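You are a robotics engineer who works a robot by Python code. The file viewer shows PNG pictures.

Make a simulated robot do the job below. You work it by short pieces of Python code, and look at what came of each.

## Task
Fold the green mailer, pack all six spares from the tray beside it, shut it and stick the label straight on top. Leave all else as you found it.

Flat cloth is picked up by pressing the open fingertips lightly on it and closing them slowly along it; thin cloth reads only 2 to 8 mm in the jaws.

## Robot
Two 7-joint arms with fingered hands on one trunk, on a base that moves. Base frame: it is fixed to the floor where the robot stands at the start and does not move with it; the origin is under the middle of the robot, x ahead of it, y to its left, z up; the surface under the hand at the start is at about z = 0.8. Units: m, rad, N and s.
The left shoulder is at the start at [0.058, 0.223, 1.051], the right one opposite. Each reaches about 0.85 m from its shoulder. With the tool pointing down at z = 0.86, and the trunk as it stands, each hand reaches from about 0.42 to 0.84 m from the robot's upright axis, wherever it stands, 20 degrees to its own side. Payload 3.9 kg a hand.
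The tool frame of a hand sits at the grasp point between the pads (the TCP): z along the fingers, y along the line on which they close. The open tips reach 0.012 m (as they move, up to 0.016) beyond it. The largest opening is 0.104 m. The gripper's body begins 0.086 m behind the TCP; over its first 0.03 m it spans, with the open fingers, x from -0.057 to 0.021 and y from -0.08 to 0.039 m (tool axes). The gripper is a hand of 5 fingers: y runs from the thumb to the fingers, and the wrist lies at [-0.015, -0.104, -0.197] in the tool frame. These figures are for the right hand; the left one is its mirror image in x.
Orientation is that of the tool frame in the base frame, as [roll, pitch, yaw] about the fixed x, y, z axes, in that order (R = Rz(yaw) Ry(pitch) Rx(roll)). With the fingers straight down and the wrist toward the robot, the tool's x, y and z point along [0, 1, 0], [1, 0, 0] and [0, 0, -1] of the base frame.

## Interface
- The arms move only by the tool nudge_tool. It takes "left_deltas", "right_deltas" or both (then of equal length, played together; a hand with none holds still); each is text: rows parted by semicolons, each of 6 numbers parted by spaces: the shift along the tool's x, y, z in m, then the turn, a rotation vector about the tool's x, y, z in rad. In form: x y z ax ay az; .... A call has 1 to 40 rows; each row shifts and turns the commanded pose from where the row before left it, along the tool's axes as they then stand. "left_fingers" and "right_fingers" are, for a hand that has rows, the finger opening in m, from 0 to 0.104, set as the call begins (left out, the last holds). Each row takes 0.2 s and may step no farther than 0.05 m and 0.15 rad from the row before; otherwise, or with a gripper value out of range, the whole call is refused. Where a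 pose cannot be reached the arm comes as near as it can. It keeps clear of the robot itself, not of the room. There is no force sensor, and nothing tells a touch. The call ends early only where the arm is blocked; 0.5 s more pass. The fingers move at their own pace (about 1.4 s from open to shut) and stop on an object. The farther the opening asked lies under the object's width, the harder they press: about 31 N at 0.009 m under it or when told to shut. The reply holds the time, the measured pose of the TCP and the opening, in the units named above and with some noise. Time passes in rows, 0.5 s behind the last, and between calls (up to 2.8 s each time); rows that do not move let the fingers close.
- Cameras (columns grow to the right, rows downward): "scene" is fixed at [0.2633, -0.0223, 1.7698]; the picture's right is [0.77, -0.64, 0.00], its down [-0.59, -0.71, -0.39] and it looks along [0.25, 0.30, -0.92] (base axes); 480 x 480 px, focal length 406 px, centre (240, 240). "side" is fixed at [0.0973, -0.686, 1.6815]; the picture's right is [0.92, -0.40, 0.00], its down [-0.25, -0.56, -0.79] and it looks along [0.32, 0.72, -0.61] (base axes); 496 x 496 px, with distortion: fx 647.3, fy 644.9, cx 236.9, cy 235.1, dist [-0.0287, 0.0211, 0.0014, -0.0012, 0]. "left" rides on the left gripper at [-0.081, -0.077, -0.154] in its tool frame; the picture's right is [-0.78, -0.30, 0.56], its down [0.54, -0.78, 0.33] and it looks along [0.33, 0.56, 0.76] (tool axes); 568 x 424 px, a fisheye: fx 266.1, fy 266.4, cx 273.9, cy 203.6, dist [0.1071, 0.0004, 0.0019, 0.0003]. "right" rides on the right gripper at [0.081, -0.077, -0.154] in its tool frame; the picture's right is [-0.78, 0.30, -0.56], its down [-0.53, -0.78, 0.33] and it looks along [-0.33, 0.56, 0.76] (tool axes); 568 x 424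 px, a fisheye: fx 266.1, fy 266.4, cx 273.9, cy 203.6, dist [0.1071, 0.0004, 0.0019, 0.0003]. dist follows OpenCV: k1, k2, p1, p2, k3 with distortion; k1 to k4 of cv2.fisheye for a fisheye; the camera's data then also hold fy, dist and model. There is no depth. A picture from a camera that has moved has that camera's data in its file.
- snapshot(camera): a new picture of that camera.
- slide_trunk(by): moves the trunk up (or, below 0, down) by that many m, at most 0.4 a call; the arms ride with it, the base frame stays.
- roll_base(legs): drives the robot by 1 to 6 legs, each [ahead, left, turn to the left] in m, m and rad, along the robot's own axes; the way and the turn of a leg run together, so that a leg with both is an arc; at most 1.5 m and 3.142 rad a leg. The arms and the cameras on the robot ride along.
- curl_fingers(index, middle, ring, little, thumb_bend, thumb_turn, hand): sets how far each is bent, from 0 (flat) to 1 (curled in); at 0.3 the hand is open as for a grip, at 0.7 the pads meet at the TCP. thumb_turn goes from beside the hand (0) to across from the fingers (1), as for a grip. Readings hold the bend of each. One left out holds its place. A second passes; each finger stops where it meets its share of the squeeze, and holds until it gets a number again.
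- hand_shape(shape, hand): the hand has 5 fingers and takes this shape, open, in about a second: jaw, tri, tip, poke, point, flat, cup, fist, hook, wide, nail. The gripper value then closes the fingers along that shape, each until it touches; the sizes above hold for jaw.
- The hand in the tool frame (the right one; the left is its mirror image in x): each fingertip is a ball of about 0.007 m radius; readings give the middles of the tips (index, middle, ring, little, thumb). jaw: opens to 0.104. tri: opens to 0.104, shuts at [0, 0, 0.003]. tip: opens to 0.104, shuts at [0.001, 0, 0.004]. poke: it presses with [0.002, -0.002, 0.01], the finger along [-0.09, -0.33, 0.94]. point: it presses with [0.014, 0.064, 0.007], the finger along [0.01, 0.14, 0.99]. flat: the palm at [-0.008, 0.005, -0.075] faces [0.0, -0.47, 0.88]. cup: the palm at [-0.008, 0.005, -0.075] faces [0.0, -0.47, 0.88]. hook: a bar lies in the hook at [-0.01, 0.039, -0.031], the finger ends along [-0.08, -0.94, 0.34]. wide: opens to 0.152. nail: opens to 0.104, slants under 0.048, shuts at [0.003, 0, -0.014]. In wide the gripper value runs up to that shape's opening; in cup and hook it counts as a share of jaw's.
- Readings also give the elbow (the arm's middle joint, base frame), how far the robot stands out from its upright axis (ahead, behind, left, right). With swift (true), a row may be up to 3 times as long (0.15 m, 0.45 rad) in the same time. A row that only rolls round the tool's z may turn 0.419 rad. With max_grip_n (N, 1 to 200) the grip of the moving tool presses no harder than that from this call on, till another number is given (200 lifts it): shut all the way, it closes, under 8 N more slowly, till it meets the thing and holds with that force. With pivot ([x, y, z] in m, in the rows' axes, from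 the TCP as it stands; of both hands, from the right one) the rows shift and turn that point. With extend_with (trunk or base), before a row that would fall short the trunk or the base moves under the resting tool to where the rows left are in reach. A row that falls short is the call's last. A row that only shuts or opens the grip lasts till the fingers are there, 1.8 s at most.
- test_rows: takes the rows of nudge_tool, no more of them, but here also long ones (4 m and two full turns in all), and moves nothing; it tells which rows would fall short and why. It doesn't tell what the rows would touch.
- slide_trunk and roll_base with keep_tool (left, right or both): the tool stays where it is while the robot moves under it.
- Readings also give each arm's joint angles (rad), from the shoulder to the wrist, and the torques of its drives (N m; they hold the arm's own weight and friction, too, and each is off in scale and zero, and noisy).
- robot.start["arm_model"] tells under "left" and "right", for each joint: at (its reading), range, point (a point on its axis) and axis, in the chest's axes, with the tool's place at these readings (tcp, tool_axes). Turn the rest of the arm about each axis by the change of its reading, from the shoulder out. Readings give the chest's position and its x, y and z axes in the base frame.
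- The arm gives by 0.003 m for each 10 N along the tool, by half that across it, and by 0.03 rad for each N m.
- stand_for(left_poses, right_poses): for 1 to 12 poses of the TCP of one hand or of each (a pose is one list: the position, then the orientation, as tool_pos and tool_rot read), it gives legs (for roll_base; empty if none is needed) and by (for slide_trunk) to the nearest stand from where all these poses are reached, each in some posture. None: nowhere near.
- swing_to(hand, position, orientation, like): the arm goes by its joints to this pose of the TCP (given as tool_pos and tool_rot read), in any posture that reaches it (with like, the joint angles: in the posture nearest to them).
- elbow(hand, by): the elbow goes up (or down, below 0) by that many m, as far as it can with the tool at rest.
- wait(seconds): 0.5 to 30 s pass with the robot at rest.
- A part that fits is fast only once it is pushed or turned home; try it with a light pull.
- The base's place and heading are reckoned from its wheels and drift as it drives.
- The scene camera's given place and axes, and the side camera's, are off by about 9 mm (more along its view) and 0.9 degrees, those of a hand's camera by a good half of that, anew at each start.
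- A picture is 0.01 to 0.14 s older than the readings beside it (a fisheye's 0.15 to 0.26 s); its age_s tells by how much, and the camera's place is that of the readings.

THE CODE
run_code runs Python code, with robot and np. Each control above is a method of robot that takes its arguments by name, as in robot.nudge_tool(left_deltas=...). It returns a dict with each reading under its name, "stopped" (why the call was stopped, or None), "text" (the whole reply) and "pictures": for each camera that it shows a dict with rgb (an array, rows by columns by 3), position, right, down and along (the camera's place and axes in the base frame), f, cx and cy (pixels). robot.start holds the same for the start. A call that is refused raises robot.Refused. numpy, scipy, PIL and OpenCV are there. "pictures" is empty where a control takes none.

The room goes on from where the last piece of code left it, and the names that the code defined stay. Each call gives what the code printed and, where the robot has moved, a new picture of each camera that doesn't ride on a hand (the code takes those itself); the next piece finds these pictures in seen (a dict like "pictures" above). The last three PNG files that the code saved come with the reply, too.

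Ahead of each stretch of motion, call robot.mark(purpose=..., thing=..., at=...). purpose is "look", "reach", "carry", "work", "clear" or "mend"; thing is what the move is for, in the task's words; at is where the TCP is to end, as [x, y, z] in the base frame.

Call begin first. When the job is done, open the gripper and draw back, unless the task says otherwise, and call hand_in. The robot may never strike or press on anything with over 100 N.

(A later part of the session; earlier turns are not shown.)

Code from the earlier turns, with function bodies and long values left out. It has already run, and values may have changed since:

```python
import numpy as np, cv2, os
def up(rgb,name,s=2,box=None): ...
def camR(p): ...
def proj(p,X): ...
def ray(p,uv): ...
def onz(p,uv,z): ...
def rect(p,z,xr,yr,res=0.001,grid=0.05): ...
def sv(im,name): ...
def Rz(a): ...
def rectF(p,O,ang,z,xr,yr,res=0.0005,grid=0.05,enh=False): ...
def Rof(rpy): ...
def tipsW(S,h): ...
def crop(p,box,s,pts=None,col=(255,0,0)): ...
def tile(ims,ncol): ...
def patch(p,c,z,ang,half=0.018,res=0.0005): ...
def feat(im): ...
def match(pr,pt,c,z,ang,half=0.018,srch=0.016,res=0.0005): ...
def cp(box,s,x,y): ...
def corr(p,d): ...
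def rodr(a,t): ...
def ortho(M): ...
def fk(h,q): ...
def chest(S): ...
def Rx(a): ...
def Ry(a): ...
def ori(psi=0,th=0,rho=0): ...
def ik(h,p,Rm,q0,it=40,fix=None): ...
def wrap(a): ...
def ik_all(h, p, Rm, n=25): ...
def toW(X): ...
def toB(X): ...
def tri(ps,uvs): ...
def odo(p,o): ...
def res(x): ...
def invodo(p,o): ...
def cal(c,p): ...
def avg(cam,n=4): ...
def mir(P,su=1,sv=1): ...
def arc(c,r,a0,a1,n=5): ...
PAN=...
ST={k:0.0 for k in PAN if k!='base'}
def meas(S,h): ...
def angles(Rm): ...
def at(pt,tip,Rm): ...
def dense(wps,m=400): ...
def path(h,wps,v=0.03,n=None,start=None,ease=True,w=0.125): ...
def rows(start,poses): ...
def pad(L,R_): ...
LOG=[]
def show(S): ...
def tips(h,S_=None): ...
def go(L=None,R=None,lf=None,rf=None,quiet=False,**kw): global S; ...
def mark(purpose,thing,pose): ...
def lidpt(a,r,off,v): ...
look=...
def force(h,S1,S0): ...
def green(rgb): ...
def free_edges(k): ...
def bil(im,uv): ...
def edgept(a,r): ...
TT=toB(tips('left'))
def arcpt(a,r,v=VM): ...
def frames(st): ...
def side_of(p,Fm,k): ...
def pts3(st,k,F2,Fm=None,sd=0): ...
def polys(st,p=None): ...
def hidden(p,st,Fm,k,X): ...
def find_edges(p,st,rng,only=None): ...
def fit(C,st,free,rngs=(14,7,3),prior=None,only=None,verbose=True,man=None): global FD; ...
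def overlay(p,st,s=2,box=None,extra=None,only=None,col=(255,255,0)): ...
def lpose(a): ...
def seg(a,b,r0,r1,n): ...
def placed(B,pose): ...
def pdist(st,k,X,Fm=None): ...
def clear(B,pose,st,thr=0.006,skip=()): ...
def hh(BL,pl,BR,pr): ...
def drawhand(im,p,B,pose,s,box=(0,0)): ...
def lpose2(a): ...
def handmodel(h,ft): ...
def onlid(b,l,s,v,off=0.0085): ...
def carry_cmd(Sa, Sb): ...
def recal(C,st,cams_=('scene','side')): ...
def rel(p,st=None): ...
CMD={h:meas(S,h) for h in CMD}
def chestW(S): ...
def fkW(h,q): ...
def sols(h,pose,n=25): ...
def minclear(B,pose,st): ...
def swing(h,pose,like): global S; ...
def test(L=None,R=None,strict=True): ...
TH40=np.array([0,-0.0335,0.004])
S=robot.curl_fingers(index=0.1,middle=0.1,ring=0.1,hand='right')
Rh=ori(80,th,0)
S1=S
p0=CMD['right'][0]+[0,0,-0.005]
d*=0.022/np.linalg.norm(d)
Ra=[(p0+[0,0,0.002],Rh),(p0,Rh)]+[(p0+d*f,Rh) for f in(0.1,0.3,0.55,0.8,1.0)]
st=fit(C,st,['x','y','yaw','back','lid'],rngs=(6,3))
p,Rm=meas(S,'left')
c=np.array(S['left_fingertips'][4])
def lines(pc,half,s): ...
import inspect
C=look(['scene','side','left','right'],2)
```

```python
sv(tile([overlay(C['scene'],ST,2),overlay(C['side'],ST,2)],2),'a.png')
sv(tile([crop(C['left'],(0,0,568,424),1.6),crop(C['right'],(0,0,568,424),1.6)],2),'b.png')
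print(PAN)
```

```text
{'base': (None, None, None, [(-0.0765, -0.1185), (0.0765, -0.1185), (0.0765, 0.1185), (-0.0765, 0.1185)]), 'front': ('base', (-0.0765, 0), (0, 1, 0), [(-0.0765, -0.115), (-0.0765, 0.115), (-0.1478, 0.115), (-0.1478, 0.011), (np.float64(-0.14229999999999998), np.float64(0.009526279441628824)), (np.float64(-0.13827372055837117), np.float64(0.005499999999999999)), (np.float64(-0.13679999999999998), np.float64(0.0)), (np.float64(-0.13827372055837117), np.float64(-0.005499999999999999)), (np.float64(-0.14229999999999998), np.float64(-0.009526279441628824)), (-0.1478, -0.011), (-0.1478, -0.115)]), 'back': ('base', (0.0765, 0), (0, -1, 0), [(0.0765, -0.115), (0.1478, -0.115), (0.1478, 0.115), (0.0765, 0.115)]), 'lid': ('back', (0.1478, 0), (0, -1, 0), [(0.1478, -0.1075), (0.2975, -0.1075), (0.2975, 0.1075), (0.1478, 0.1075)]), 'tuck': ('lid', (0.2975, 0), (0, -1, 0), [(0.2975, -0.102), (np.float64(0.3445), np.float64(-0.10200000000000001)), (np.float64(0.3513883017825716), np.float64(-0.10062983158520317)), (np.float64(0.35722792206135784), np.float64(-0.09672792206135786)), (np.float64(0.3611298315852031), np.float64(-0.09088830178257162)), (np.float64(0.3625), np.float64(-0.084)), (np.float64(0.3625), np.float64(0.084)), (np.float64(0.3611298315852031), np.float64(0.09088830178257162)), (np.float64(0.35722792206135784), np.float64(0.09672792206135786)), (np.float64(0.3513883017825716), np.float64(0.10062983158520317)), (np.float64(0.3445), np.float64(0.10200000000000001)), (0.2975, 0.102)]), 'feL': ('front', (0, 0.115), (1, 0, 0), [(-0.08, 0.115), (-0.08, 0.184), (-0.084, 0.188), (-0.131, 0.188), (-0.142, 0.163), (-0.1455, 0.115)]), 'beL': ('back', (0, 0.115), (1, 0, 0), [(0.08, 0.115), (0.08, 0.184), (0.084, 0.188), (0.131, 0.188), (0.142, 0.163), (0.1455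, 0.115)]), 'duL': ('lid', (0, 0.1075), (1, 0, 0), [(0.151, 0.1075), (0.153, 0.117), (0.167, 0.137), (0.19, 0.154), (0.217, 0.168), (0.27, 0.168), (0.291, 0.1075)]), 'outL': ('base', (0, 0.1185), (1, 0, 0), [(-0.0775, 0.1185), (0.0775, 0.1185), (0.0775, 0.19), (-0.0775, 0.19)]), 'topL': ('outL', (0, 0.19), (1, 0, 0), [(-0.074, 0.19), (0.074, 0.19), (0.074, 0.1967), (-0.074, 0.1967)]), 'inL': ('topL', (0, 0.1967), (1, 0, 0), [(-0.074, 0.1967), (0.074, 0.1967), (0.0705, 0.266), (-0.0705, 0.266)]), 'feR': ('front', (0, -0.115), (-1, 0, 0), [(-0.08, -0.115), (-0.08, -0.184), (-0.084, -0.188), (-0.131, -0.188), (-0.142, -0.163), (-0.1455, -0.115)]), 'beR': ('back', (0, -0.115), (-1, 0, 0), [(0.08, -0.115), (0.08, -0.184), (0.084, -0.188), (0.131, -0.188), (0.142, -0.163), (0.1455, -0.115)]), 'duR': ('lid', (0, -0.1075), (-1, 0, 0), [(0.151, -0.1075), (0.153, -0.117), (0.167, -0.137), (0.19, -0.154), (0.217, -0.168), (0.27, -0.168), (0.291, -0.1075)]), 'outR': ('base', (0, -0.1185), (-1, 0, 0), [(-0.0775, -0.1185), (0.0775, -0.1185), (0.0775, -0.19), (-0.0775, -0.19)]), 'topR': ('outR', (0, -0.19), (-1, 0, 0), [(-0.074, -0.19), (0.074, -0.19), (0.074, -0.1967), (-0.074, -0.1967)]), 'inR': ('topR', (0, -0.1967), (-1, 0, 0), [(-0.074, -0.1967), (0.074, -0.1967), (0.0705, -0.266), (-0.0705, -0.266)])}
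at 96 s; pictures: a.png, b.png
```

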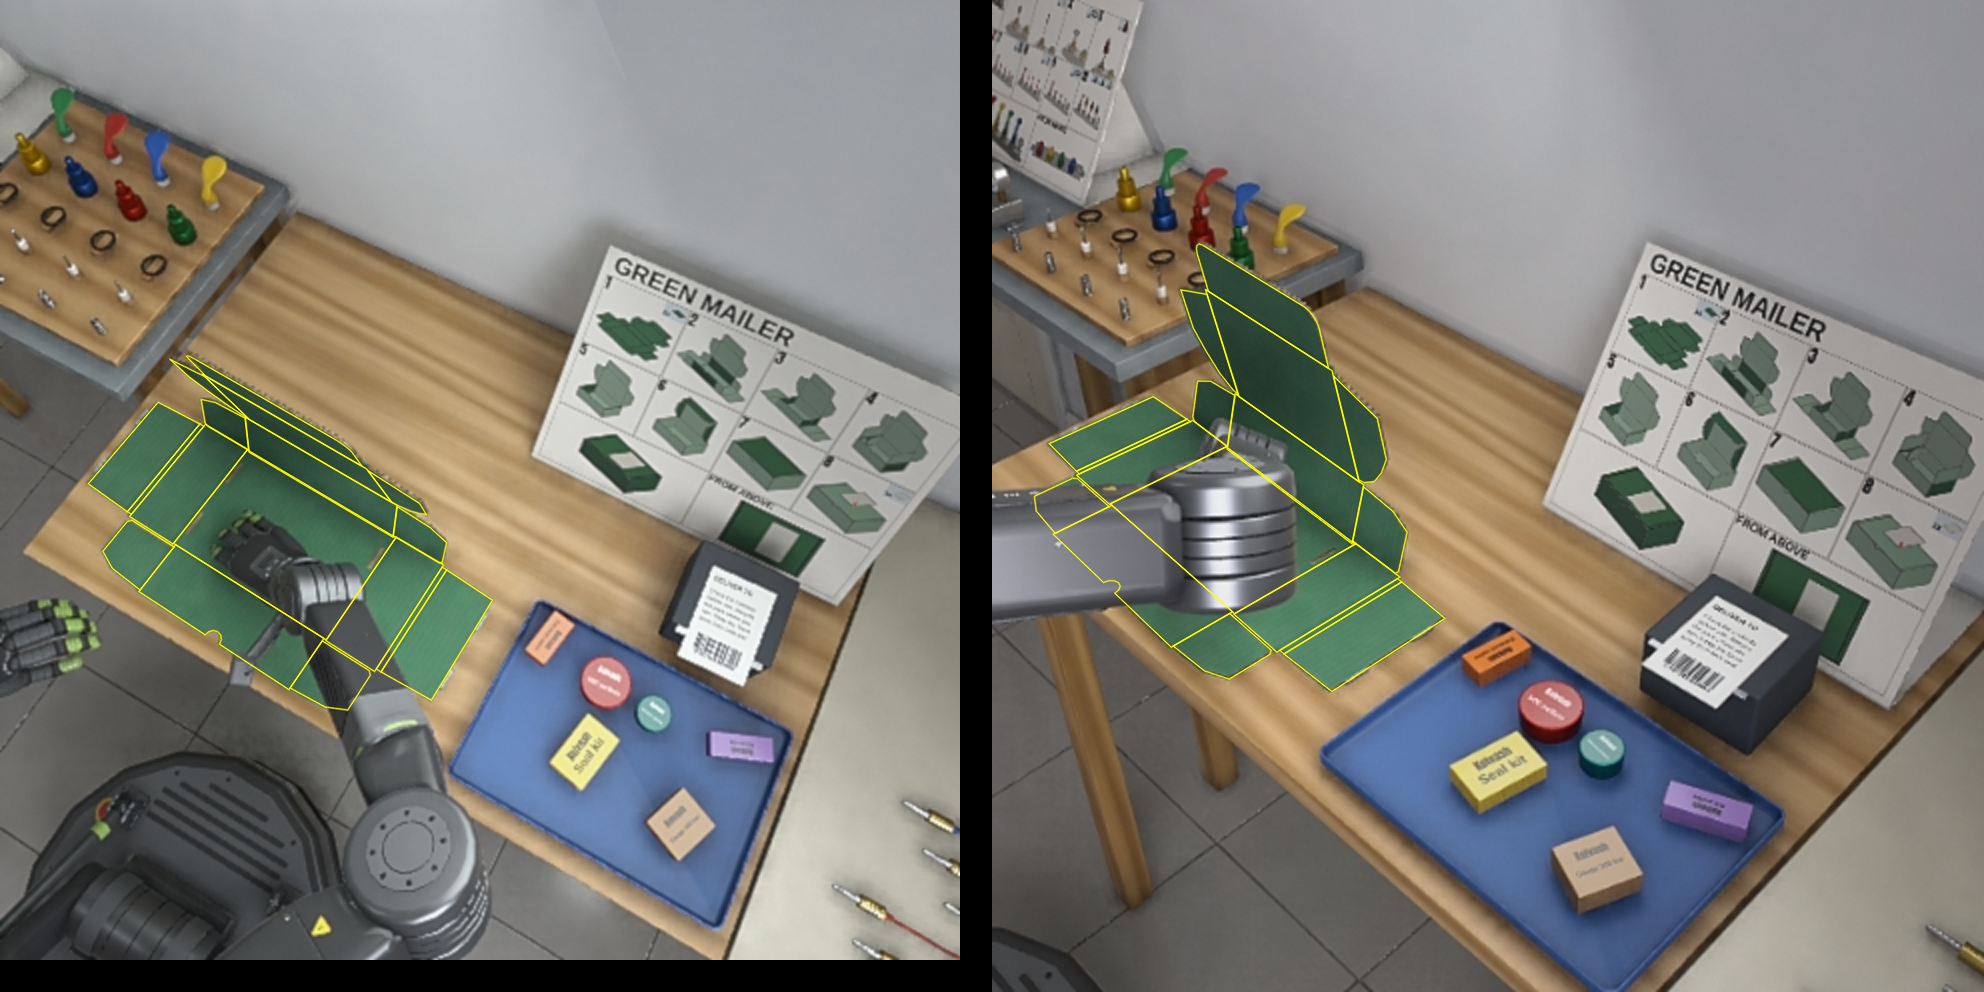

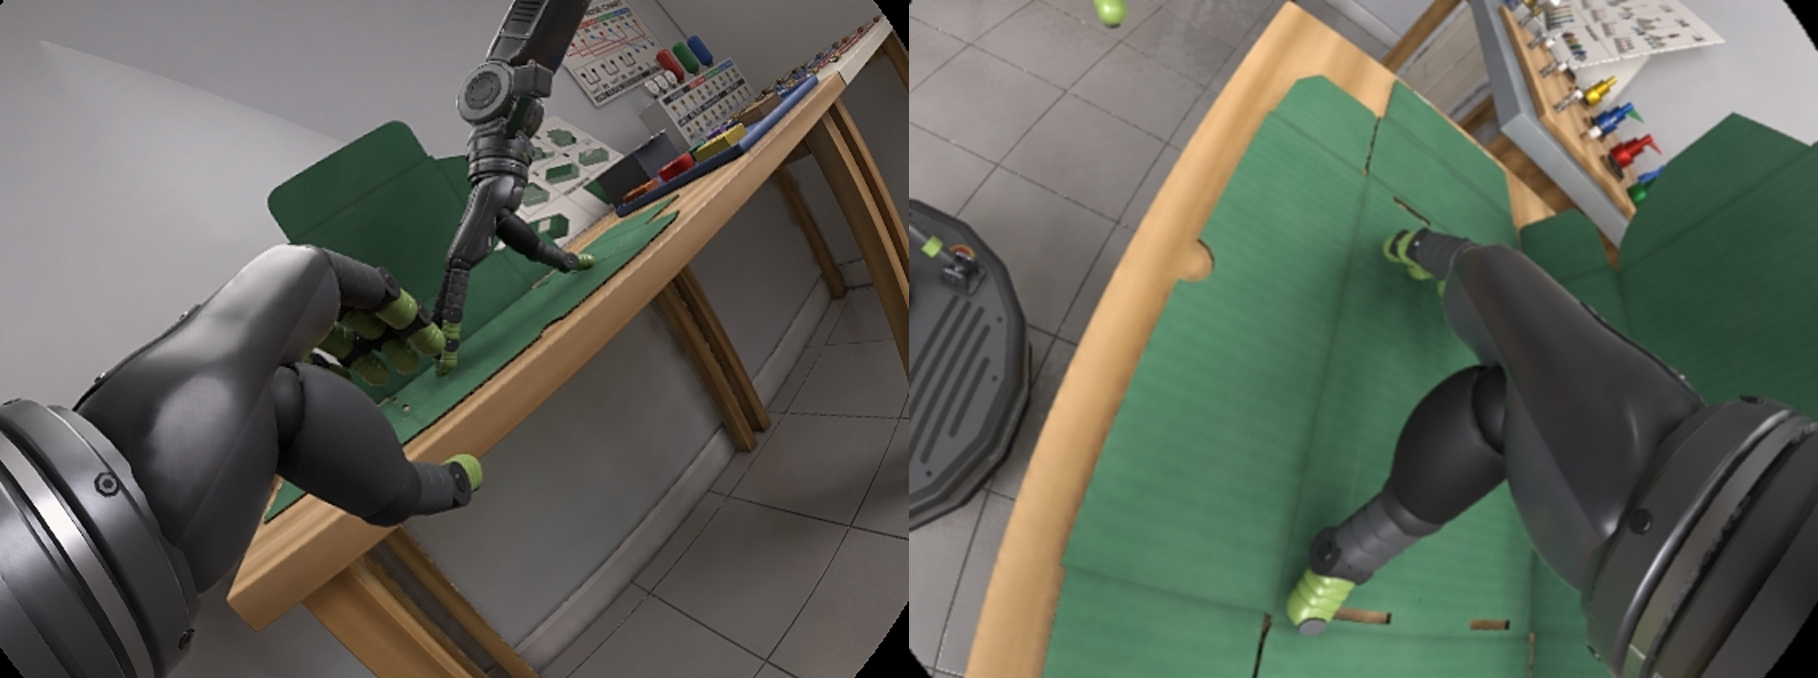

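```python
show(S)
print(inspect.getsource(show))
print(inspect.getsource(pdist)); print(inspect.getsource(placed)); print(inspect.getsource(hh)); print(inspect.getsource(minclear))
print(tips('right').round(4)); print(tips('left').round(4))
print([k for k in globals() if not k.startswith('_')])
for h in('left','right'):
    print([j['range'] for j in robot.start['arm_model'][h]['joints']] if 'joints' in robot.start['arm_model'][h] else robot.start['arm_model'][h])
```

```text
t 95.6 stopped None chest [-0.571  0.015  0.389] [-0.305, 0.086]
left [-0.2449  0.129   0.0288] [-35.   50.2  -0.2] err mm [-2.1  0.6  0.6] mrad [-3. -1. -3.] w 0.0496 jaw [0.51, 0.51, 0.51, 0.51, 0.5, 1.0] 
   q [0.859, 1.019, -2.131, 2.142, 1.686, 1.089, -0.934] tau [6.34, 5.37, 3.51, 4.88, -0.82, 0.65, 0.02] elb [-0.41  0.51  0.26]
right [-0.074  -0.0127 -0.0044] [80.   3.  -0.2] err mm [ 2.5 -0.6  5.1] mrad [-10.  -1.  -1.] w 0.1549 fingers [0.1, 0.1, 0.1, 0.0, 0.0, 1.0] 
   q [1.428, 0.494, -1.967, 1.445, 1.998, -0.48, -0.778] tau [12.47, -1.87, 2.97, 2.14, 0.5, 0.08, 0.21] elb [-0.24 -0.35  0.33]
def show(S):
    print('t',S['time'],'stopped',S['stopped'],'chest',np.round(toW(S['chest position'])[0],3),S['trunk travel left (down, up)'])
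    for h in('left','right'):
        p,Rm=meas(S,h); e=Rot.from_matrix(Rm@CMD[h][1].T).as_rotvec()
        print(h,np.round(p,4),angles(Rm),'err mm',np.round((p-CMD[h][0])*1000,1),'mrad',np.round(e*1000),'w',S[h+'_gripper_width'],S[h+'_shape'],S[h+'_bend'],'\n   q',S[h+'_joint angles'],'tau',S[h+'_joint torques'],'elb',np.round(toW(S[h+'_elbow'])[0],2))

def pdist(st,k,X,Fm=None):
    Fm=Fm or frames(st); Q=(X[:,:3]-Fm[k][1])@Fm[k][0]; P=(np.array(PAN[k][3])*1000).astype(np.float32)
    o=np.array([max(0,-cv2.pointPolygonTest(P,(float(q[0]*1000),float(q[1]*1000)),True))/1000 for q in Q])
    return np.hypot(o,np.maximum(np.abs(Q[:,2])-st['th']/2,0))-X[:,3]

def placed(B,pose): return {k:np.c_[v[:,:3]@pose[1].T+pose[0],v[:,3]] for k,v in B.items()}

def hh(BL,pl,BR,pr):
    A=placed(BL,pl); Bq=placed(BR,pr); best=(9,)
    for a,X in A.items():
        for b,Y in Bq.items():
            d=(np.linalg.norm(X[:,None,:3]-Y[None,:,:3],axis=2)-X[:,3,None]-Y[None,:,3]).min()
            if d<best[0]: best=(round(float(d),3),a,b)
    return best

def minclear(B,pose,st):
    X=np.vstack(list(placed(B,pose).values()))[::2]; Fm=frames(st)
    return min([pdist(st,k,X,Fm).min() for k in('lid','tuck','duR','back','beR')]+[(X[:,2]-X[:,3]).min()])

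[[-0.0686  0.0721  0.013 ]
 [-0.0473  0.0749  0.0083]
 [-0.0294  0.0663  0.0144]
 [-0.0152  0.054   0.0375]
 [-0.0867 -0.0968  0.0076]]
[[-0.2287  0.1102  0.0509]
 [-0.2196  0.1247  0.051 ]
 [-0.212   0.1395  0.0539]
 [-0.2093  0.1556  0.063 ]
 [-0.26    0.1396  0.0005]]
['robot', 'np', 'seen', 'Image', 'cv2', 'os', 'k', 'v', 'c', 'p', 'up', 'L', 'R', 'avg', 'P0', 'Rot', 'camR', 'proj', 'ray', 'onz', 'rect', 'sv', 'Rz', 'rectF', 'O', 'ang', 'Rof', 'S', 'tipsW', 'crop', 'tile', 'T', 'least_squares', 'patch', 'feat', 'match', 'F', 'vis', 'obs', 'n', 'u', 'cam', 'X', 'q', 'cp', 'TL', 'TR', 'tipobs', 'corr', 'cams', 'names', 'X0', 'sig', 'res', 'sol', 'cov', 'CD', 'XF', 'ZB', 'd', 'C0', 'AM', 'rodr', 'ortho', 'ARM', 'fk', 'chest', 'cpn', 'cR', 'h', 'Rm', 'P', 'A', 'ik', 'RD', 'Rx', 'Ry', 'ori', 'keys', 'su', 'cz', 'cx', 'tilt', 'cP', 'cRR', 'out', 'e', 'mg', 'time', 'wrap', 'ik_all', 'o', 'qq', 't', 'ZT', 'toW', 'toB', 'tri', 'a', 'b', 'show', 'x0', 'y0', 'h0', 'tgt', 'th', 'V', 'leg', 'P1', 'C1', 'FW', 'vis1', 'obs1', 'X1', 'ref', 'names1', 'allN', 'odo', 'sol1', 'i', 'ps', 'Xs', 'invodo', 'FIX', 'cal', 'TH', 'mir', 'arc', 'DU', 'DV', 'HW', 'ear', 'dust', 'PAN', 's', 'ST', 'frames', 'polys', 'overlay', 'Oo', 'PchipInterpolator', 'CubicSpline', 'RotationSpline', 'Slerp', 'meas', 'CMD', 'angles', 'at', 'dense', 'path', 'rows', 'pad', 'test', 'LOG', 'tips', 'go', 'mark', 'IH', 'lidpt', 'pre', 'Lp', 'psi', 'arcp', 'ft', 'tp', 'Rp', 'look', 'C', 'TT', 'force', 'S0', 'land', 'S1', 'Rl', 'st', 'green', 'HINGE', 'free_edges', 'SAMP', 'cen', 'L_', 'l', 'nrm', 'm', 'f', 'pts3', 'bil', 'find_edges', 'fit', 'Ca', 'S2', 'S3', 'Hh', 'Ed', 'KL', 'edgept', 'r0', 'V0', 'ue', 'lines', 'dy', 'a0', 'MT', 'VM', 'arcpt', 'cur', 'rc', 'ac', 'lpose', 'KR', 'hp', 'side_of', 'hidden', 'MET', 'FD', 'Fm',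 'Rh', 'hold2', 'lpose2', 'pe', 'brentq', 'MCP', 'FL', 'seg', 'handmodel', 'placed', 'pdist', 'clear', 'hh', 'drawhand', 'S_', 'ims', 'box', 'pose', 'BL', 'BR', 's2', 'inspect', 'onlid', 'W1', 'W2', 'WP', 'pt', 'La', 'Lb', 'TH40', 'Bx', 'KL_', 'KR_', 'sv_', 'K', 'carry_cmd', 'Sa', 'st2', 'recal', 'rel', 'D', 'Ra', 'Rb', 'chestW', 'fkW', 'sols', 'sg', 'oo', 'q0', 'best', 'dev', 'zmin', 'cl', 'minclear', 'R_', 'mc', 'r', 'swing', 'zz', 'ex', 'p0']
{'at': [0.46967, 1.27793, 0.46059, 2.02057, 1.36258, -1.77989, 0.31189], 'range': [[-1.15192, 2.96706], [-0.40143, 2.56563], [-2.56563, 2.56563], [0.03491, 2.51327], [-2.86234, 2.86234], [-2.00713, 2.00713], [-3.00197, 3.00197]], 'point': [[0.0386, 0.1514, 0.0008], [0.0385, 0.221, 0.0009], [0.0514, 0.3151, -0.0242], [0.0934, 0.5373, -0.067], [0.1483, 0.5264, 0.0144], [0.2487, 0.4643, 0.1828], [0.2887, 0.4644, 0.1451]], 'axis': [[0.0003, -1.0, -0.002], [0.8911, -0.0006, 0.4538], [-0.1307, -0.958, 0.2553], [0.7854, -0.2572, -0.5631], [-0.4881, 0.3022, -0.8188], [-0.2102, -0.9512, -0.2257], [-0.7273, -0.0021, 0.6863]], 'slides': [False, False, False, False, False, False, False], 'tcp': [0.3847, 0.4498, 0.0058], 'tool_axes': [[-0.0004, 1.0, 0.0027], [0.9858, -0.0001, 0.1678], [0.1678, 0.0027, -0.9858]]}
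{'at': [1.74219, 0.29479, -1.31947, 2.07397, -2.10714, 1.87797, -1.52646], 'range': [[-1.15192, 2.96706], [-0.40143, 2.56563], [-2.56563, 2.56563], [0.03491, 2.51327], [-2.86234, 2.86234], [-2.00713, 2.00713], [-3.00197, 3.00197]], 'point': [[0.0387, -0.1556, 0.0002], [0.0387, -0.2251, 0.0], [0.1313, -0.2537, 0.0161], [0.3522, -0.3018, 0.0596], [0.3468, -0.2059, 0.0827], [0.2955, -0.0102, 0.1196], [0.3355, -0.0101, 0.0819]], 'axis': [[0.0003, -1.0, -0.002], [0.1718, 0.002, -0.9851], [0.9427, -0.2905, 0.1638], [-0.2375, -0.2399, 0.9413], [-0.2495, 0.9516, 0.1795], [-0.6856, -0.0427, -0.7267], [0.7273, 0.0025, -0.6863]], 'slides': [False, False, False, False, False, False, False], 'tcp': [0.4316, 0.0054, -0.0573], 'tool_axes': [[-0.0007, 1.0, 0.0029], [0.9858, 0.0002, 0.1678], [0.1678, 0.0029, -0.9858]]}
at 96 s; pictures: none, as the robot has not moved
```

```python
import linecache
ks=[k for k in linecache.cache if k.startswith('code')]
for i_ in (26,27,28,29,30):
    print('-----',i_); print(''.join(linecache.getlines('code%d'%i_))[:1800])
for L_ in LOG[-45:]:
    if 20<L_['time']<60:
        print(L_['time'],np.round(tips('left',L_)[0],4),angles(meas(L_,'left')[1]),L_['left_shape'],L_['left_gripper_width'],L_['left_fingertips'][0])
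```

```text
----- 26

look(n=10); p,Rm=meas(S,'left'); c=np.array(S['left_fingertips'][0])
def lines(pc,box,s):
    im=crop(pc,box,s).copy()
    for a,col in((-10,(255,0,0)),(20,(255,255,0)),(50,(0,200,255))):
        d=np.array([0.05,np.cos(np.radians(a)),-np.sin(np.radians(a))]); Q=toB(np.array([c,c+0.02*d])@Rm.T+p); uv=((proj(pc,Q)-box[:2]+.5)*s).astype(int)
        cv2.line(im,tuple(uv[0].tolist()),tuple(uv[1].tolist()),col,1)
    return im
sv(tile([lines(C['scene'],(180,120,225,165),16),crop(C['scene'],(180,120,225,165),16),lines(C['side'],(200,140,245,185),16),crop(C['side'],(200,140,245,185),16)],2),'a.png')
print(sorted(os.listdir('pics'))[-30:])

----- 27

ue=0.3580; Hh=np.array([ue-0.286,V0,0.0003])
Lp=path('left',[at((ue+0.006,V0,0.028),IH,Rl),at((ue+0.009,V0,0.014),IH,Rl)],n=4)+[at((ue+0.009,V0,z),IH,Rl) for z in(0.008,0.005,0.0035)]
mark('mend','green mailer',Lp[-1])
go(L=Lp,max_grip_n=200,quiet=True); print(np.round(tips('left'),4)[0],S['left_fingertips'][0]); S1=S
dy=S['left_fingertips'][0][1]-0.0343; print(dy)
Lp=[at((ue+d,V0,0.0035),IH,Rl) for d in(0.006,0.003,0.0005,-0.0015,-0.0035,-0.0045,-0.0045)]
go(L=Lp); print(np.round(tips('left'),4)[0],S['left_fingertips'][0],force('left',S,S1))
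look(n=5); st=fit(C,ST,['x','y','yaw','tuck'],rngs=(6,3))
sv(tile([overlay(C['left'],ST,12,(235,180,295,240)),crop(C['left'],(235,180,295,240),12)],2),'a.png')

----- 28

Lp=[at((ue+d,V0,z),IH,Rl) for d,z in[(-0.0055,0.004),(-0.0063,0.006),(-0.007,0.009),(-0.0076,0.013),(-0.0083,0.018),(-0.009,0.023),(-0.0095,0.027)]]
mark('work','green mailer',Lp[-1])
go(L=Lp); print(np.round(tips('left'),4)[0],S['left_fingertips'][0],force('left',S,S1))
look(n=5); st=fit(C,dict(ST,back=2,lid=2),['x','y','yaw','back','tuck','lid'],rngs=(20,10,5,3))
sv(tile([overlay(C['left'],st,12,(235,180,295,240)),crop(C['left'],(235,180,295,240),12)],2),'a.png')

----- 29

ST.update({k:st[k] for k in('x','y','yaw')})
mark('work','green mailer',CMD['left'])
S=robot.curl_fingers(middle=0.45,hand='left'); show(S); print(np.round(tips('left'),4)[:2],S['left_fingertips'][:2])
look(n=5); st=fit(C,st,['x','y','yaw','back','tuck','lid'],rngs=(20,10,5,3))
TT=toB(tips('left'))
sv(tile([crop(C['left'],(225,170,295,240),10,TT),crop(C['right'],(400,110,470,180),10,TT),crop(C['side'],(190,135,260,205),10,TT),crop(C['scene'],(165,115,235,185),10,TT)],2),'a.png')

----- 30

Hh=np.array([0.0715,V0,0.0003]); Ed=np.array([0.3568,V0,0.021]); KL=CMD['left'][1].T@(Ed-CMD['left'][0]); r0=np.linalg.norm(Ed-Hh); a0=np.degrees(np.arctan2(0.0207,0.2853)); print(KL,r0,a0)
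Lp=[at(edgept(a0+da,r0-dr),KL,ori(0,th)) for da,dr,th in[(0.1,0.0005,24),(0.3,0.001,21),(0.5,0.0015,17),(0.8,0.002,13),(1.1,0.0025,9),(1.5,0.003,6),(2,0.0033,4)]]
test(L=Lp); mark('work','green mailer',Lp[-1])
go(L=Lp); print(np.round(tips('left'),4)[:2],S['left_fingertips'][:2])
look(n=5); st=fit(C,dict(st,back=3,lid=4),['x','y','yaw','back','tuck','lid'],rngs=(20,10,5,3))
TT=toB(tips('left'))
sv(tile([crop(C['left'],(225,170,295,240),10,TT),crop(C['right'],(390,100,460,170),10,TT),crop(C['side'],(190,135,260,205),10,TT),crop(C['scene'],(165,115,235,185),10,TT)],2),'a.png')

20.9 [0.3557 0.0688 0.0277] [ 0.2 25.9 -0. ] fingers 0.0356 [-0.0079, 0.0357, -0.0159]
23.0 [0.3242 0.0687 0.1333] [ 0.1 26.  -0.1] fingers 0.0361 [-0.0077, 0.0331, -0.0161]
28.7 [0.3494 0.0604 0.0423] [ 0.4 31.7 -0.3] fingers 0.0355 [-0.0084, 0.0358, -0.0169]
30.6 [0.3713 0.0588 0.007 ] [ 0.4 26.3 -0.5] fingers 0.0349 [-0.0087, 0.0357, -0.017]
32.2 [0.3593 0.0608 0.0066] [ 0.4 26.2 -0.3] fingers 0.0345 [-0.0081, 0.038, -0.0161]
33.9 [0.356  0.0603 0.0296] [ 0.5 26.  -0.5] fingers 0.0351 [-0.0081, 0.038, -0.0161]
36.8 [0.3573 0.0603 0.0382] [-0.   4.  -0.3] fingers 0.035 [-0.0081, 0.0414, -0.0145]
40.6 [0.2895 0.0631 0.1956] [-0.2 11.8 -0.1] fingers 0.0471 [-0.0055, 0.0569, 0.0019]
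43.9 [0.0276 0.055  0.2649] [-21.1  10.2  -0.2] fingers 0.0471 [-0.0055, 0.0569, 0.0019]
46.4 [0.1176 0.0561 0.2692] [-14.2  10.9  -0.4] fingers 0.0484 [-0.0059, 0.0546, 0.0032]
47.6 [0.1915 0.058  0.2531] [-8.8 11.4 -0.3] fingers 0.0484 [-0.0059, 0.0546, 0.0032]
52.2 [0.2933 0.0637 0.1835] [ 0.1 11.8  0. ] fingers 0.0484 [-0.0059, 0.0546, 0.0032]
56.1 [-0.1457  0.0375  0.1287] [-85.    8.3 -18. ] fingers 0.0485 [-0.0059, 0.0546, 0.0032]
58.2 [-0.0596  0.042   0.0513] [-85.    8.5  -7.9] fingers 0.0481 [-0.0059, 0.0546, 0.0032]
at 96 s; pictures: none, as the robot has not moved
```

```python
BR=handmodel('right',S['right_fingertips']); BL=handmodel('left',S['left_fingertips'])
print(S['right_fingertips'],S['left_fingertips'])
YW=ST['yaw']
for (u_,v_,ps) in [(0.012,-0.06,75),(0.012,-0.06,80),(0.012,-0.05,85),(0.015,-0.05,90),(0.010,-0.05,80),(0.018,-0.05,85)]:
    pr=(rel((u_,v_,-0.0045)),ori(ps+YW,3.5,0))
    print(u_,v_,ps,[c for c in clear(BR,pr,dict(ST,front=135,back=78),0.012) if 'base' not in c and 'table' not in c and 'outR' not in c], test(R=path('right',[(CMD['right'][0]+[0,0,0.02],CMD['right'][1]),(pr[0]+[0,0,0.02],pr[1]),pr]),strict=False))
```

```text
[[0.0094, 0.0852, -0.0131], [-0.0111, 0.0914, -0.008], [-0.0302, 0.0864, -0.0143], [-0.0464, 0.078, -0.0378], [-0.0022, -0.0843, -0.0164]] [[-0.0061, 0.0324, 0.0044], [0.011, 0.0319, 0.0036], [0.0275, 0.0327, 0.0], [0.0422, 0.0352, -0.0113], [0.0, -0.0335, 0.004]]
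every row is in reach
0.012 -0.06 75 ['ring_tip/back 8', 'ring/back 12', 'little_tip/back -0', 'little/back 4', 'thumb/front 10', 'thumb/feR 11', 'wrist/duR 11'] True
every row is in reach
0.012 -0.06 80 ['little_tip/back 5', 'little/back 8', 'wrist/duR 1'] True
every row is in reach
0.012 -0.05 85 ['little_tip/back 11', 'palm/lid 10', 'palm/duR 11', 'wrist/duR -10'] True
every row is in reach
0.015 -0.05 90 ['palm/lid 3', 'palm/duR 5', 'wrist/lid 8', 'wrist/duR -24'] True
every row is in reach
0.01 -0.05 80 ['little_tip/back 7', 'little/back 10', 'thumb/front 12', 'wrist/duR 2'] True
every row is in reach
0.018 -0.05 85 ['little_tip/back 5', 'little/back 7', 'palm/lid 4', 'palm/duR 5', 'wrist/duR -16'] True
at 96 s; pictures: scene, side
```

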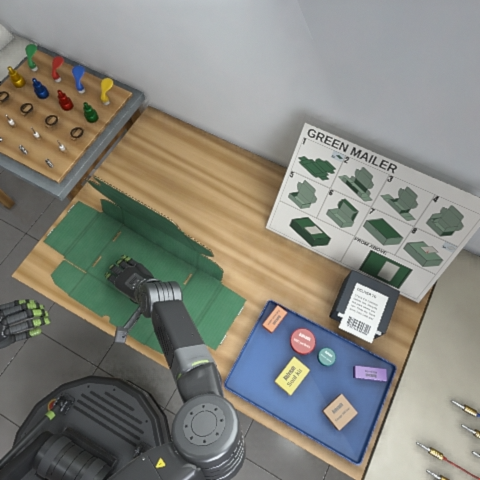

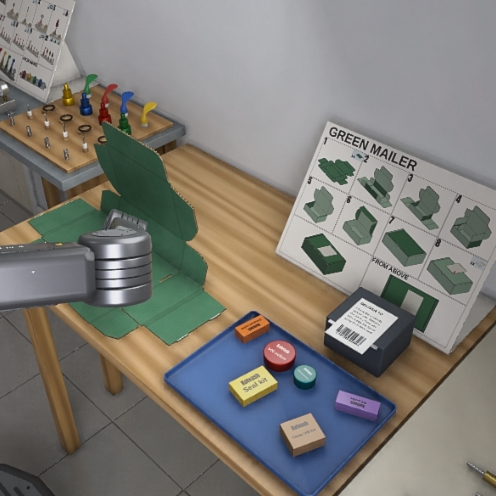

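```python
def mind(B,pose,st,keys,Fm=None):
    Bp=placed(B,pose); Fm=Fm or frames(st); best=(9,)
    for n,X in Bp.items():
        for k in keys:
            d=pdist(st,k,X,Fm).min()
            if d<best[0]: best=(round(float(d),4),n,k)
    return best
s2=dict(ST,front=137,back=76); Fm=frames(s2); res=[]
ftR=np.array(S['right_fingertips'])
for ps in (78,84,90):
  for rho in (-6,-10,-14,-18):
    for u_ in (0.012,0.018,0.024,0.03):
        Rm=ori(ps+YW,3.5,rho); P=ftR@Rm.T; z=0.009-P[:,2].min()
        pr=(rel((u_,-0.05,z)),Rm); res.append((mind(BR,pr,s2,('front','feR','back','lid','duR','beR'),Fm),ps,rho,u_,np.round(P[:,2]+z,4)))
res.sort(key=lambda r:-r[0][0])
for r in res[:10]: print(r)
```

```text
((0.0165, 'index', 'front'), 90, -18, 0.03, array([0.0126, 0.0145, 0.0261, 0.0529, 0.009 ]))
((0.0155, 'index', 'front'), 90, -14, 0.024, array([0.0134, 0.0137, 0.0241, 0.0503, 0.009 ]))
((0.0142, 'index', 'front'), 90, -10, 0.018, array([0.0141, 0.013 , 0.0222, 0.0476, 0.009 ]))
((0.014, 'little_tip', 'back'), 90, -14, 0.03, array([0.0134, 0.0137, 0.0241, 0.0503, 0.009 ]))
((0.0124, 'little_tip', 'back'), 84, -14, 0.024, array([0.0134, 0.0137, 0.0241, 0.0503, 0.009 ]))
((0.012, 'thumb', 'front'), 84, -10, 0.018, array([0.0141, 0.013 , 0.0222, 0.0476, 0.009 ]))
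((0.0112, 'index', 'front'), 90, -18, 0.024, array([0.0126, 0.0145, 0.0261, 0.0529, 0.009 ]))
((0.0109, 'thumb', 'front'), 84, -6, 0.012, array([0.0149, 0.0123, 0.0203, 0.0448, 0.009 ]))
((0.0108, 'little_tip', 'back'), 84, -6, 0.018, array([0.0149, 0.0123, 0.0203, 0.0448, 0.009 ]))
((0.0106, 'little_tip', 'back'), 84, -18, 0.03, array([0.0126, 0.0145, 0.0261, 0.0529, 0.009 ]))
at 96 s; pictures: none, as the robot has not moved
```

```python
ftU=np.array([[0.009,0.085,-0.013],[-0.011,0.089,-0.007],[-0.03,0.086,-0.014],[-0.046,0.078,-0.038],[0,-0.083,-0.015]])
Rm=ori(87+YW,2.2,-12); P=ftU@Rm.T; print(P[:,2].round(4))
HR=(rel((0.022,-0.05,-0.0003-P[4,2])),Rm)
c0=CMD['right']
Rp=path('right',[(c0[0]+[0.003,0,0.018],c0[1]),((c0[0]+HR[0])/2+[0,0,0.026],ori(83,3,-8)),(HR[0]+[0,0,0.018],Rm)],v=0.022)+[(HR[0]+[0,0,z],Rm) for z in(0.010,0.005,0.002,0)]
VF=0.035; UE=-0.1478; RL=ori(-10+YW,25,0)
Lp=path('left',[at(rel((UE-0.025,VF+0.02,0.03)),TH40,ori(-17,30,0)),at(rel((UE-0.011,VF,0.018)),TH40,RL)],n=len(Rp))
def fwpose(a,r,th,v=VF,psi=-10): a=np.radians(a); return at(rel((-0.0765-r*np.cos(a),v,0.0003+r*np.sin(a))),TH40,ori(psi+YW,th,0))
fut=[fwpose(a,0.07,th) for a,th in[(5,25),(15,22),(25,18),(35,14),(45,10),(55,5),(65,0)]]
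for p_,a in zip(fut,(0,10,20,30,40,50,60)): print(a,hh(BL,p_,BR,HR),clear(BL,p_,dict(ST,front=a),0.008))
print(min(hh(BL,a,BR,b) for a,b in zip(Lp,Rp)))
test(L=Lp+fut,R=Rp)
mark('reach','green mailer',Lp[-1]); S0=S
go(L=Lp,R=Rp); print(tips('right').round(4),tips('left').round(4)[4])
look(n=5); st=fit(C,ST,['x','y','yaw','back','lid'],rngs=(8,5,3))
TT=toB(tips('left')); uv=proj(C['left'],TT)[4].astype(int); bx=(uv[0]-50,uv[1]-45,uv[0]+50,uv[1]+45)
sv(tile([overlay(C['left'],st,8,bx),crop(C['left'],bx,8,TT)],2),'a.png'); sv(overlay(C['right'],st,2),'b.png')
```

```text
[0.0141 0.0125 0.0232 0.0497 0.0115]
0 (0.069, 'middle', 'index') ['thumb_tip/table -1', 'thumb_tip/front -1']
10 (0.067, 'middle', 'index') ['thumb_tip/front -1']
20 (0.062, 'index', 'index') ['thumb_tip/front -2']
30 (0.055, 'index', 'palm') ['thumb_tip/front -2']
40 (0.048, 'index', 'palm') ['thumb_tip/front -2']
50 (0.04, 'index', 'palm') ['thumb_tip/front -2']
60 (0.032, 'index', 'index') ['thumb_tip/front -2']
(0.083, 'index', 'palm')
left hand would fall short: row 13, 16, 17, 18 (row 13: joint 5 at its end (1 is at the shoulder); short by 0.005 m and 0.035 rad; another posture of the arm reaches the last pose; with extend_with the robot looks for a place from which the rows are in reach)
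Traceback (most recent call last):
  File "code61", line 12, in <module>
    test(L=Lp+fut,R=Rp)
    ~~~~^^^^^^^^^^^^^^^
  File "code49", line 11, in test
    if strict and not ok: raise RuntimeError('out of reach')
                          ^^^^^^^^^^^^^^^^^^^^^^^^^^^^^^^^^^
RuntimeError: out of reach
at 96 s; pictures: scene, side
```

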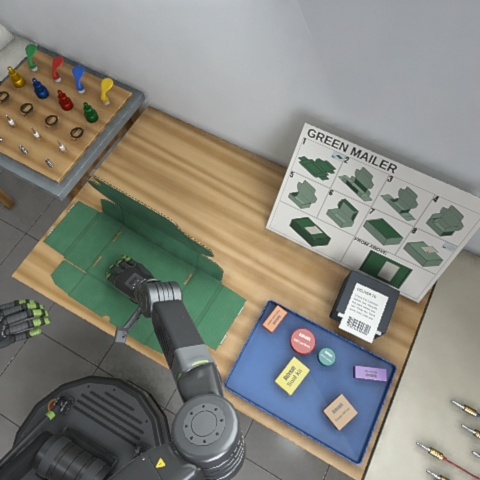

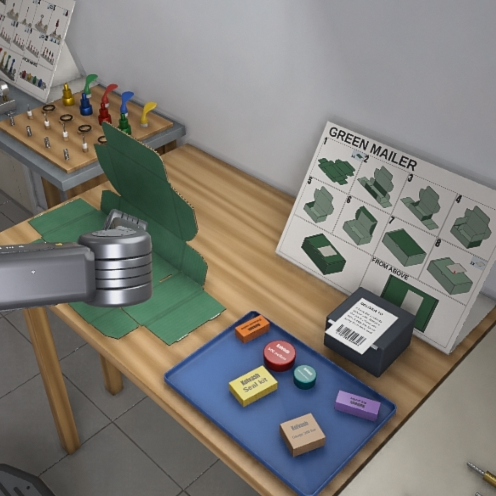

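```python
for nm,pose in [('now',CMD['left']),('scoop',fwpose(5,0.07,25)),('60',fwpose(60,0.07,3)),('135',fwpose(135,0.06,10,0.075,-25)),
                ('flap scoop',at(rel((-0.015,0.275,0.007)),TH40,ori(-90,25,0))),('roll',(rel((-0.015,0.11,0.05)),ori(-90,0,0)))]:
    print(nm)
    for s_ in sols('left',pose,30)[:40:4]: print('   ',np.round(s_,2) if not isinstance(s_,tuple) else [np.round(x,2) for x in s_])
```

```text
now
    [np.float64(-0.49), array([ 0.67, -0.9 ,  1.9 ,  2.14, -2.34,  2.15,  1.05])]
    [np.float64(-0.52), array([ 0.51, -0.92,  1.71,  2.14, -2.24,  2.07,  1.13])]
    [np.float64(-0.52), array([ 0.35, -0.92,  1.51,  2.14, -2.16,  1.99,  1.2 ])]
    [np.float64(-0.51), array([ 0.18, -0.91,  1.32,  2.14, -2.09,  1.89,  1.26])]
    [np.float64(-0.47), array([ 0.02, -0.87,  1.13,  2.14, -2.02,  1.79,  1.32])]
    [np.float64(-0.41), array([-0.13, -0.81,  0.93,  2.14, -1.95,  1.67,  1.37])]
    [np.float64(-0.31), array([-0.28, -0.71,  0.74,  2.14, -1.88,  1.53,  1.42])]
    [np.float64(-0.17), array([-0.41, -0.57,  0.55,  2.14, -1.8 ,  1.34,  1.47])]
    [np.float64(0.03), array([-0.52, -0.37,  0.36,  2.14, -1.7 ,  1.11,  1.52])]
    [np.float64(0.3), array([-0.6 , -0.1 ,  0.16,  2.14, -1.57,  0.81,  1.54])]
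scoop
    [np.float64(-0.97), array([ 1.11, -1.37,  1.9 ,  2.07, -2.78,  0.94,  1.12])]
    [np.float64(-0.98), array([ 0.94, -1.38,  1.71,  2.07, -2.79,  0.93,  1.16])]
    [np.float64(-0.98), array([ 0.77, -1.38,  1.51,  2.07, -2.8 ,  0.92,  1.2 ])]
    [np.float64(-0.98), array([ 0.59, -1.38,  1.32,  2.07, -2.81,  0.91,  1.25])]
    [np.float64(-0.96), array([ 0.42, -1.37,  1.13,  2.07, -2.81,  0.89,  1.29])]
    [np.float64(-0.94), array([ 0.25, -1.34,  0.93,  2.07, -2.83,  0.88,  1.35])]
    [np.float64(-0.91), array([ 0.09, -1.31,  0.74,  2.07, -2.84,  0.86,  1.42])]
    [np.float64(-0.85), array([-0.06, -1.25,  0.55,  2.07, -2.87,  0.84,  1.52])]
    [np.float64(-0.75), array([-0.19, -1.16,  0.36,  2.07, -2.91,  0.81,  1.67])]
    [np.float64(-0.59), array([-0.28, -0.99,  0.16,  2.07, -2.99,  0.78,  1.92])]
60
    [np.float64(-0.92), array([ 1.51, -1.32,  1.9 ,  1.93,  2.47,  0.84,  1.87])]
    [np.float64(-0.93), array([ 1.34, -1.33,  1.71,  1.93,  2.47,  0.87,  1.91])]
    [np.float64(-0.93), array([ 1.18, -1.33,  1.51,  1.93,  2.47,  0.9 ,  1.96])]
    [np.float64(-0.92), array([ 1.01, -1.32,  1.32,  1.93,  2.47,  0.92,  2.  ])]
    [np.float64(-0.91), array([ 0.84, -1.31,  1.13,  1.93,  2.47,  0.95,  2.05])]
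    [np.float64(-0.88), array([ 0.68, -1.28,  0.93,  1.93,  2.47,  0.99,  2.1 ])]
    [np.float64(-0.84), array([ 0.53, -1.24,  0.74,  1.93,  2.48,  1.03,  2.16])]
    [np.float64(-0.77), array([ 0.39, -1.17,  0.55,  1.93,  2.5 ,  1.08,  2.24])]
    [np.float64(-0.67), array([ 0.28, -1.07,  0.36,  1.93,  2.53,  1.16,  2.35])]
    [np.float64(-0.51), array([ 0.2 , -0.91,  0.16,  1.93,  2.58,  1.25,  2.51])]
135
    [np.float64(-0.6), array([ 1.46, -1.  ,  1.9 ,  1.71,  2.64,  1.05,  1.46])]
    [np.float64(-0.62), array([ 1.32, -1.02,  1.71,  1.71,  2.67,  1.09,  1.54])]
    [np.float64(-0.62), array([ 1.18, -1.02,  1.51,  1.71,  2.69,  1.12,  1.62])]
    [np.float64(-0.61), array([ 1.04, -1.01,  1.32,  1.71,  2.72,  1.16,  1.7 ])]
    [np.float64(-0.58), array([ 0.9 , -0.98,  1.13,  1.71,  2.76,  1.19,  1.79])]
    [np.float64(-0.54), array([ 0.76, -0.94,  0.93,  1.71,  2.8 ,  1.22,  1.88])]
    [np.float64(-0.47), array([ 0.64, -0.87,  0.74,  1.71,  2.85,  1.26,  1.99])]
    [np.float64(-0.37), array([ 0.53, -0.77,  0.55,  1.71,  2.92,  1.29,  2.13])]
    [np.float64(-0.24), array([ 0.45, -0.64,  0.36,  1.71,  3.  ,  1.32,  2.29])]
    [np.float64(-0.24), array([ 0.4 , -0.48,  0.16,  1.71,  3.11,  1.33,  2.48])]
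flap scoop
    [np.float64(0.11), array([1.29, 0.04, 1.9 , 0.61, 2.29, 1.89, 0.83])]
    [np.float64(0.07), array([1.23, 0.03, 1.71, 0.61, 2.5 , 1.94, 0.88])]
    [np.float64(0.04), array([1.17, 0.03, 1.51, 0.61, 2.72, 1.97, 0.94])]
    [np.float64(-0.08), array([1.12, 0.04, 1.32, 0.61, 2.94, 1.99, 1.  ])]
    [np.float64(-0.26), array([ 1.06,  0.06,  1.13,  0.61, -3.12,  1.99,  1.07])]
    [np.float64(-0.04), array([ 1.01,  0.09,  0.93,  0.61, -2.9 ,  1.98,  1.14])]
    [np.float64(0.04), array([ 0.97,  0.13,  0.74,  0.61, -2.68,  1.96,  1.21])]
    [np.float64(0.08), array([ 0.93,  0.17,  0.55,  0.61, -2.46,  1.93,  1.26])]
    [np.float64(0.12), array([ 0.9 ,  0.23,  0.36,  0.61, -2.25,  1.88,  1.31])]
    [np.float64(0.18), array([ 0.89,  0.28,  0.16,  0.61, -2.04,  1.83,  1.35])]
roll
    [np.float64(-0.17), array([ 1.51, -0.58,  1.9 ,  1.18,  2.01,  1.6 ,  0.86])]
    [np.float64(-0.19), array([ 1.41, -0.6 ,  1.71,  1.18,  2.15,  1.68,  0.91])]
    [np.float64(-0.2), array([ 1.3 , -0.6 ,  1.51,  1.18,  2.28,  1.76,  0.96])]
    [np.float64(-0.18), array([ 1.2 , -0.59,  1.32,  1.18,  2.43,  1.82,  1.03])]
    [np.float64(-0.15), array([ 1.1 , -0.56,  1.13,  1.18,  2.59,  1.88,  1.11])]
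    [np.float64(-0.11), array([ 1.01, -0.51,  0.93,  1.18,  2.76,  1.92,  1.21])]
    [np.float64(-0.09), array([ 0.93, -0.44,  0.74,  1.18,  2.95,  1.95,  1.32])]
    [np.float64(-0.26), array([ 0.86, -0.36,  0.55,  1.18, -3.13,  1.96,  1.44])]
    [np.float64(-0.04), array([ 0.81, -0.26,  0.36,  1.18, -2.91,  1.95,  1.57])]
    [np.float64(0.1), array([ 0.78, -0.14,  0.16,  1.18, -2.68,  1.9 ,  1.7 ])]
at 96 s; pictures: none, as the robot has not moved
```

```python
src=inspect.getsource(ik_all).replace("np.linspace(-sg*1.9,sg*0.9,n)","np.linspace(-2.5,0.5,n)"); exec(src)
def posts(h,pose,n=7):
    o=sols(h,pose,n)
    for i in range(0,len(o),2): print('   ',np.round(o[i][1],2),'%.2f'%o[i][0],'|',np.round(o[i+1][1][4:],2),'%.2f'%o[i+1][0])
for nm,pose in [('now',CMD['left']),('scoop',fwpose(5,0.07,25)),('scoop-25',fwpose(5,0.07,25,psi=-25)),('60',fwpose(60,0.07,3)),('135',fwpose(135,0.06,10,0.075,-25)),
                ('flap scoop',at(rel((-0.015,0.275,0.007)),TH40,ori(-90,25,0))),('roll',(rel((-0.015,0.11,0.05)),ori(-90,0,0)))]:
    print(nm); posts('left',pose)
```

```text
now
    [ 1.14  0.87 -2.5   2.14  1.79  1.32 -0.89] 0.07 | [-1.35 -1.32  2.25] 0.07
    [ 0.76  1.05 -2.    2.14  1.66  1.02 -0.94] 0.37 | [-1.48 -1.02  2.2 ] 0.37
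    [ 0.33  1.09 -1.5   2.14  1.57  0.8  -0.96] 0.37 | [-1.57 -0.8   2.19] 0.37
    [-0.08  1.02 -1.    2.14  1.44  0.57 -0.93] 0.37 | [-1.7  -0.57  2.21] 0.37
    [-0.44  0.77 -0.5   2.14  0.97  0.23 -0.61] 0.37 | [-2.17 -0.23  2.54] 0.37
    [-0.62  0.15  0.    2.14 -1.42  0.54  1.51] 0.37 | [ 1.72 -0.54 -1.63] 0.37
    [-0.44 -0.52  0.5   2.14 -1.77  1.29  1.48] -0.12 | [ 1.37 -1.29 -1.66] -0.12
scoop
    [ 1.63  0.16 -2.5   2.07 -3.11  1.43 -0.73] -0.25 | [ 0.03 -1.43  2.41] 0.07
    [ 1.2   0.49 -2.    2.07  2.97  1.39 -1.29] -0.10 | [-0.17 -1.39  1.85] 0.45
    [ 0.75  0.56 -1.5   2.07  2.84  1.29 -1.72] 0.02 | [-0.3  -1.29  1.43] 0.45
    [ 0.31  0.43 -1.    2.07  2.77  1.14 -2.16] 0.09 | [-0.37 -1.14  0.98] 0.45
    [-0.09 -0.   -0.5   2.07  2.8   0.91 -2.85] 0.06 | [-0.34 -0.91  0.29] 0.40
    [-0.31 -0.79  0.    2.07 -3.11  0.76  2.23] -0.39 | [ 0.04 -0.76 -0.91] -0.39
    [-0.09 -1.23  0.5   2.07 -2.88  0.83  1.55] -0.83 | [ 0.27 -0.83 -1.59] -0.83
scoop-25
    [ 1.62  0.31 -2.5   2.07  2.91  1.18 -0.86] -0.05 | [-0.23 -1.18  2.28] 0.07
    [ 1.22  0.6  -2.    2.07  2.89  1.05 -1.4 ] -0.03 | [-0.25 -1.05  1.74] 0.44
    [ 0.79  0.67 -1.5   2.07  2.93  0.97 -1.83] -0.07 | [-0.21 -0.97  1.31] 0.44
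    [ 0.37  0.55 -1.    2.07  3.02  0.9  -2.32] -0.15 | [-0.13 -0.9   0.82] 0.44
    [-0.01  0.16 -0.5   2.07 -3.09  0.88 -3.06] -0.23 | [ 0.05 -0.88  0.09] 0.44
    [-0.2  -0.56  0.    2.07 -2.9   1.    2.22] -0.16 | [ 0.24 -1.   -0.92] -0.16
    [-0.01 -1.07  0.5   2.07 -2.9   1.14  1.61] -0.67 | [ 0.24 -1.14 -1.53] -0.67
60
    [ 1.99  0.11 -2.5   1.93 -2.49  0.77 -0.96] 0.07 | [ 0.66 -0.77  2.18] 0.07
    [ 1.59  0.42 -2.    1.93 -2.5   1.1  -1.49] 0.36 | [ 0.64 -1.1   1.65] 0.57
    [ 1.16  0.49 -1.5   1.93 -2.64  1.33 -1.87] 0.22 | [ 0.5  -1.33  1.28] 0.59
    [ 0.74  0.36 -1.    1.93 -2.85  1.51 -2.28] 0.01 | [ 0.29 -1.51  0.87] 0.50
    [ 0.36 -0.05 -0.5   1.93  3.07  1.57 -2.86] -0.21 | [-0.07 -1.57  0.28] 0.36
    [ 0.18 -0.72  0.    1.93  2.66  1.36  2.69] -0.32 | [-0.48 -1.36 -0.45] -0.32
    [ 0.36 -1.15  0.5   1.93  2.5   1.1   2.27] -0.75 | [-0.64 -1.1  -0.88] -0.75
135
    [ 1.86  0.3  -2.5   1.71 -2.88  0.49 -1.1 ] -0.01 | [ 0.27 -0.49  2.04] 0.07
    [ 1.53  0.54 -2.    1.71 -2.61  0.66 -1.81] 0.25 | [ 0.53 -0.66  1.33] 0.57
    [ 1.17  0.6  -1.5   1.71 -2.57  0.84 -2.23] 0.29 | [ 0.57 -0.84  0.91] 0.81
    [ 0.81  0.49 -1.    1.71 -2.63  1.02 -2.61] 0.24 | [ 0.52 -1.02  0.54] 0.81
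    [ 0.51  0.19 -0.5   1.71 -2.79  1.21 -3.05] -0.05 | [ 0.35 -1.21  0.09] 0.59
    [ 0.38 -0.31  0.    1.71 -3.08  1.33  2.66] -0.21 | [ 0.06 -1.33 -0.48] 0.09
    [ 0.51 -0.74  0.5   1.71  2.94  1.3   2.16] -0.34 | [-0.2  -1.3  -0.98] -0.34
flap scoop
    [ 1.44  0.5  -2.5   0.61  0.38  1.38  0.95] 0.07 | [-2.76 -1.38 -2.19] 0.07
    [ 1.32  0.59 -2.    0.61 -0.08  1.36  1.09] 0.57 | [ 3.06 -1.36 -2.05] -0.20
    [ 1.17  0.61 -1.5   0.61 -0.52  1.4   1.22] 0.57 | [ 2.62 -1.4  -1.92] 0.24
    [ 1.03  0.57 -1.    0.61 -0.95  1.49  1.32] 0.51 | [ 2.19 -1.49 -1.82] 0.51
    [ 0.92  0.47 -0.5   0.61 -1.39  1.63  1.38] 0.38 | [ 1.75 -1.63 -1.76] 0.38
    [ 0.89  0.33  0.    0.61 -1.88  1.78  1.37] 0.23 | [ 1.27 -1.78 -1.77] 0.23
    [ 0.92  0.19  0.5   0.61 -2.41  1.92  1.28] 0.09 | [ 0.73 -1.92 -1.86] 0.09
roll
    [ 1.78  0.33 -2.5   1.18 -0.07  0.73  1.47] 0.07 | [ 3.07 -0.73 -1.67] -0.20
    [ 1.56  0.49 -2.    1.18 -0.73  0.84  1.84] 0.57 | [ 2.41 -0.84 -1.3 ] 0.45
    [ 1.3   0.53 -1.5   1.18 -1.2   1.05  2.02] 0.93 | [ 1.95 -1.05 -1.13] 0.92
    [ 1.04  0.46 -1.    1.18 -1.58  1.3   2.07] 0.71 | [ 1.56 -1.3  -1.08] 0.71
    [ 0.84  0.26 -0.5   1.18 -1.99  1.59  2.  ] 0.42 | [ 1.15 -1.59 -1.14] 0.42
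    [ 0.77 -0.04  0.    1.18 -2.5   1.85  1.8 ] 0.16 | [ 0.65 -1.85 -1.35] 0.16
    [ 0.84 -0.33  0.5   1.18 -3.07  1.96  1.47] -0.21 | [ 0.07 -1.96 -1.67] 0.04
at 96 s; pictures: none, as the robot has not moved
```

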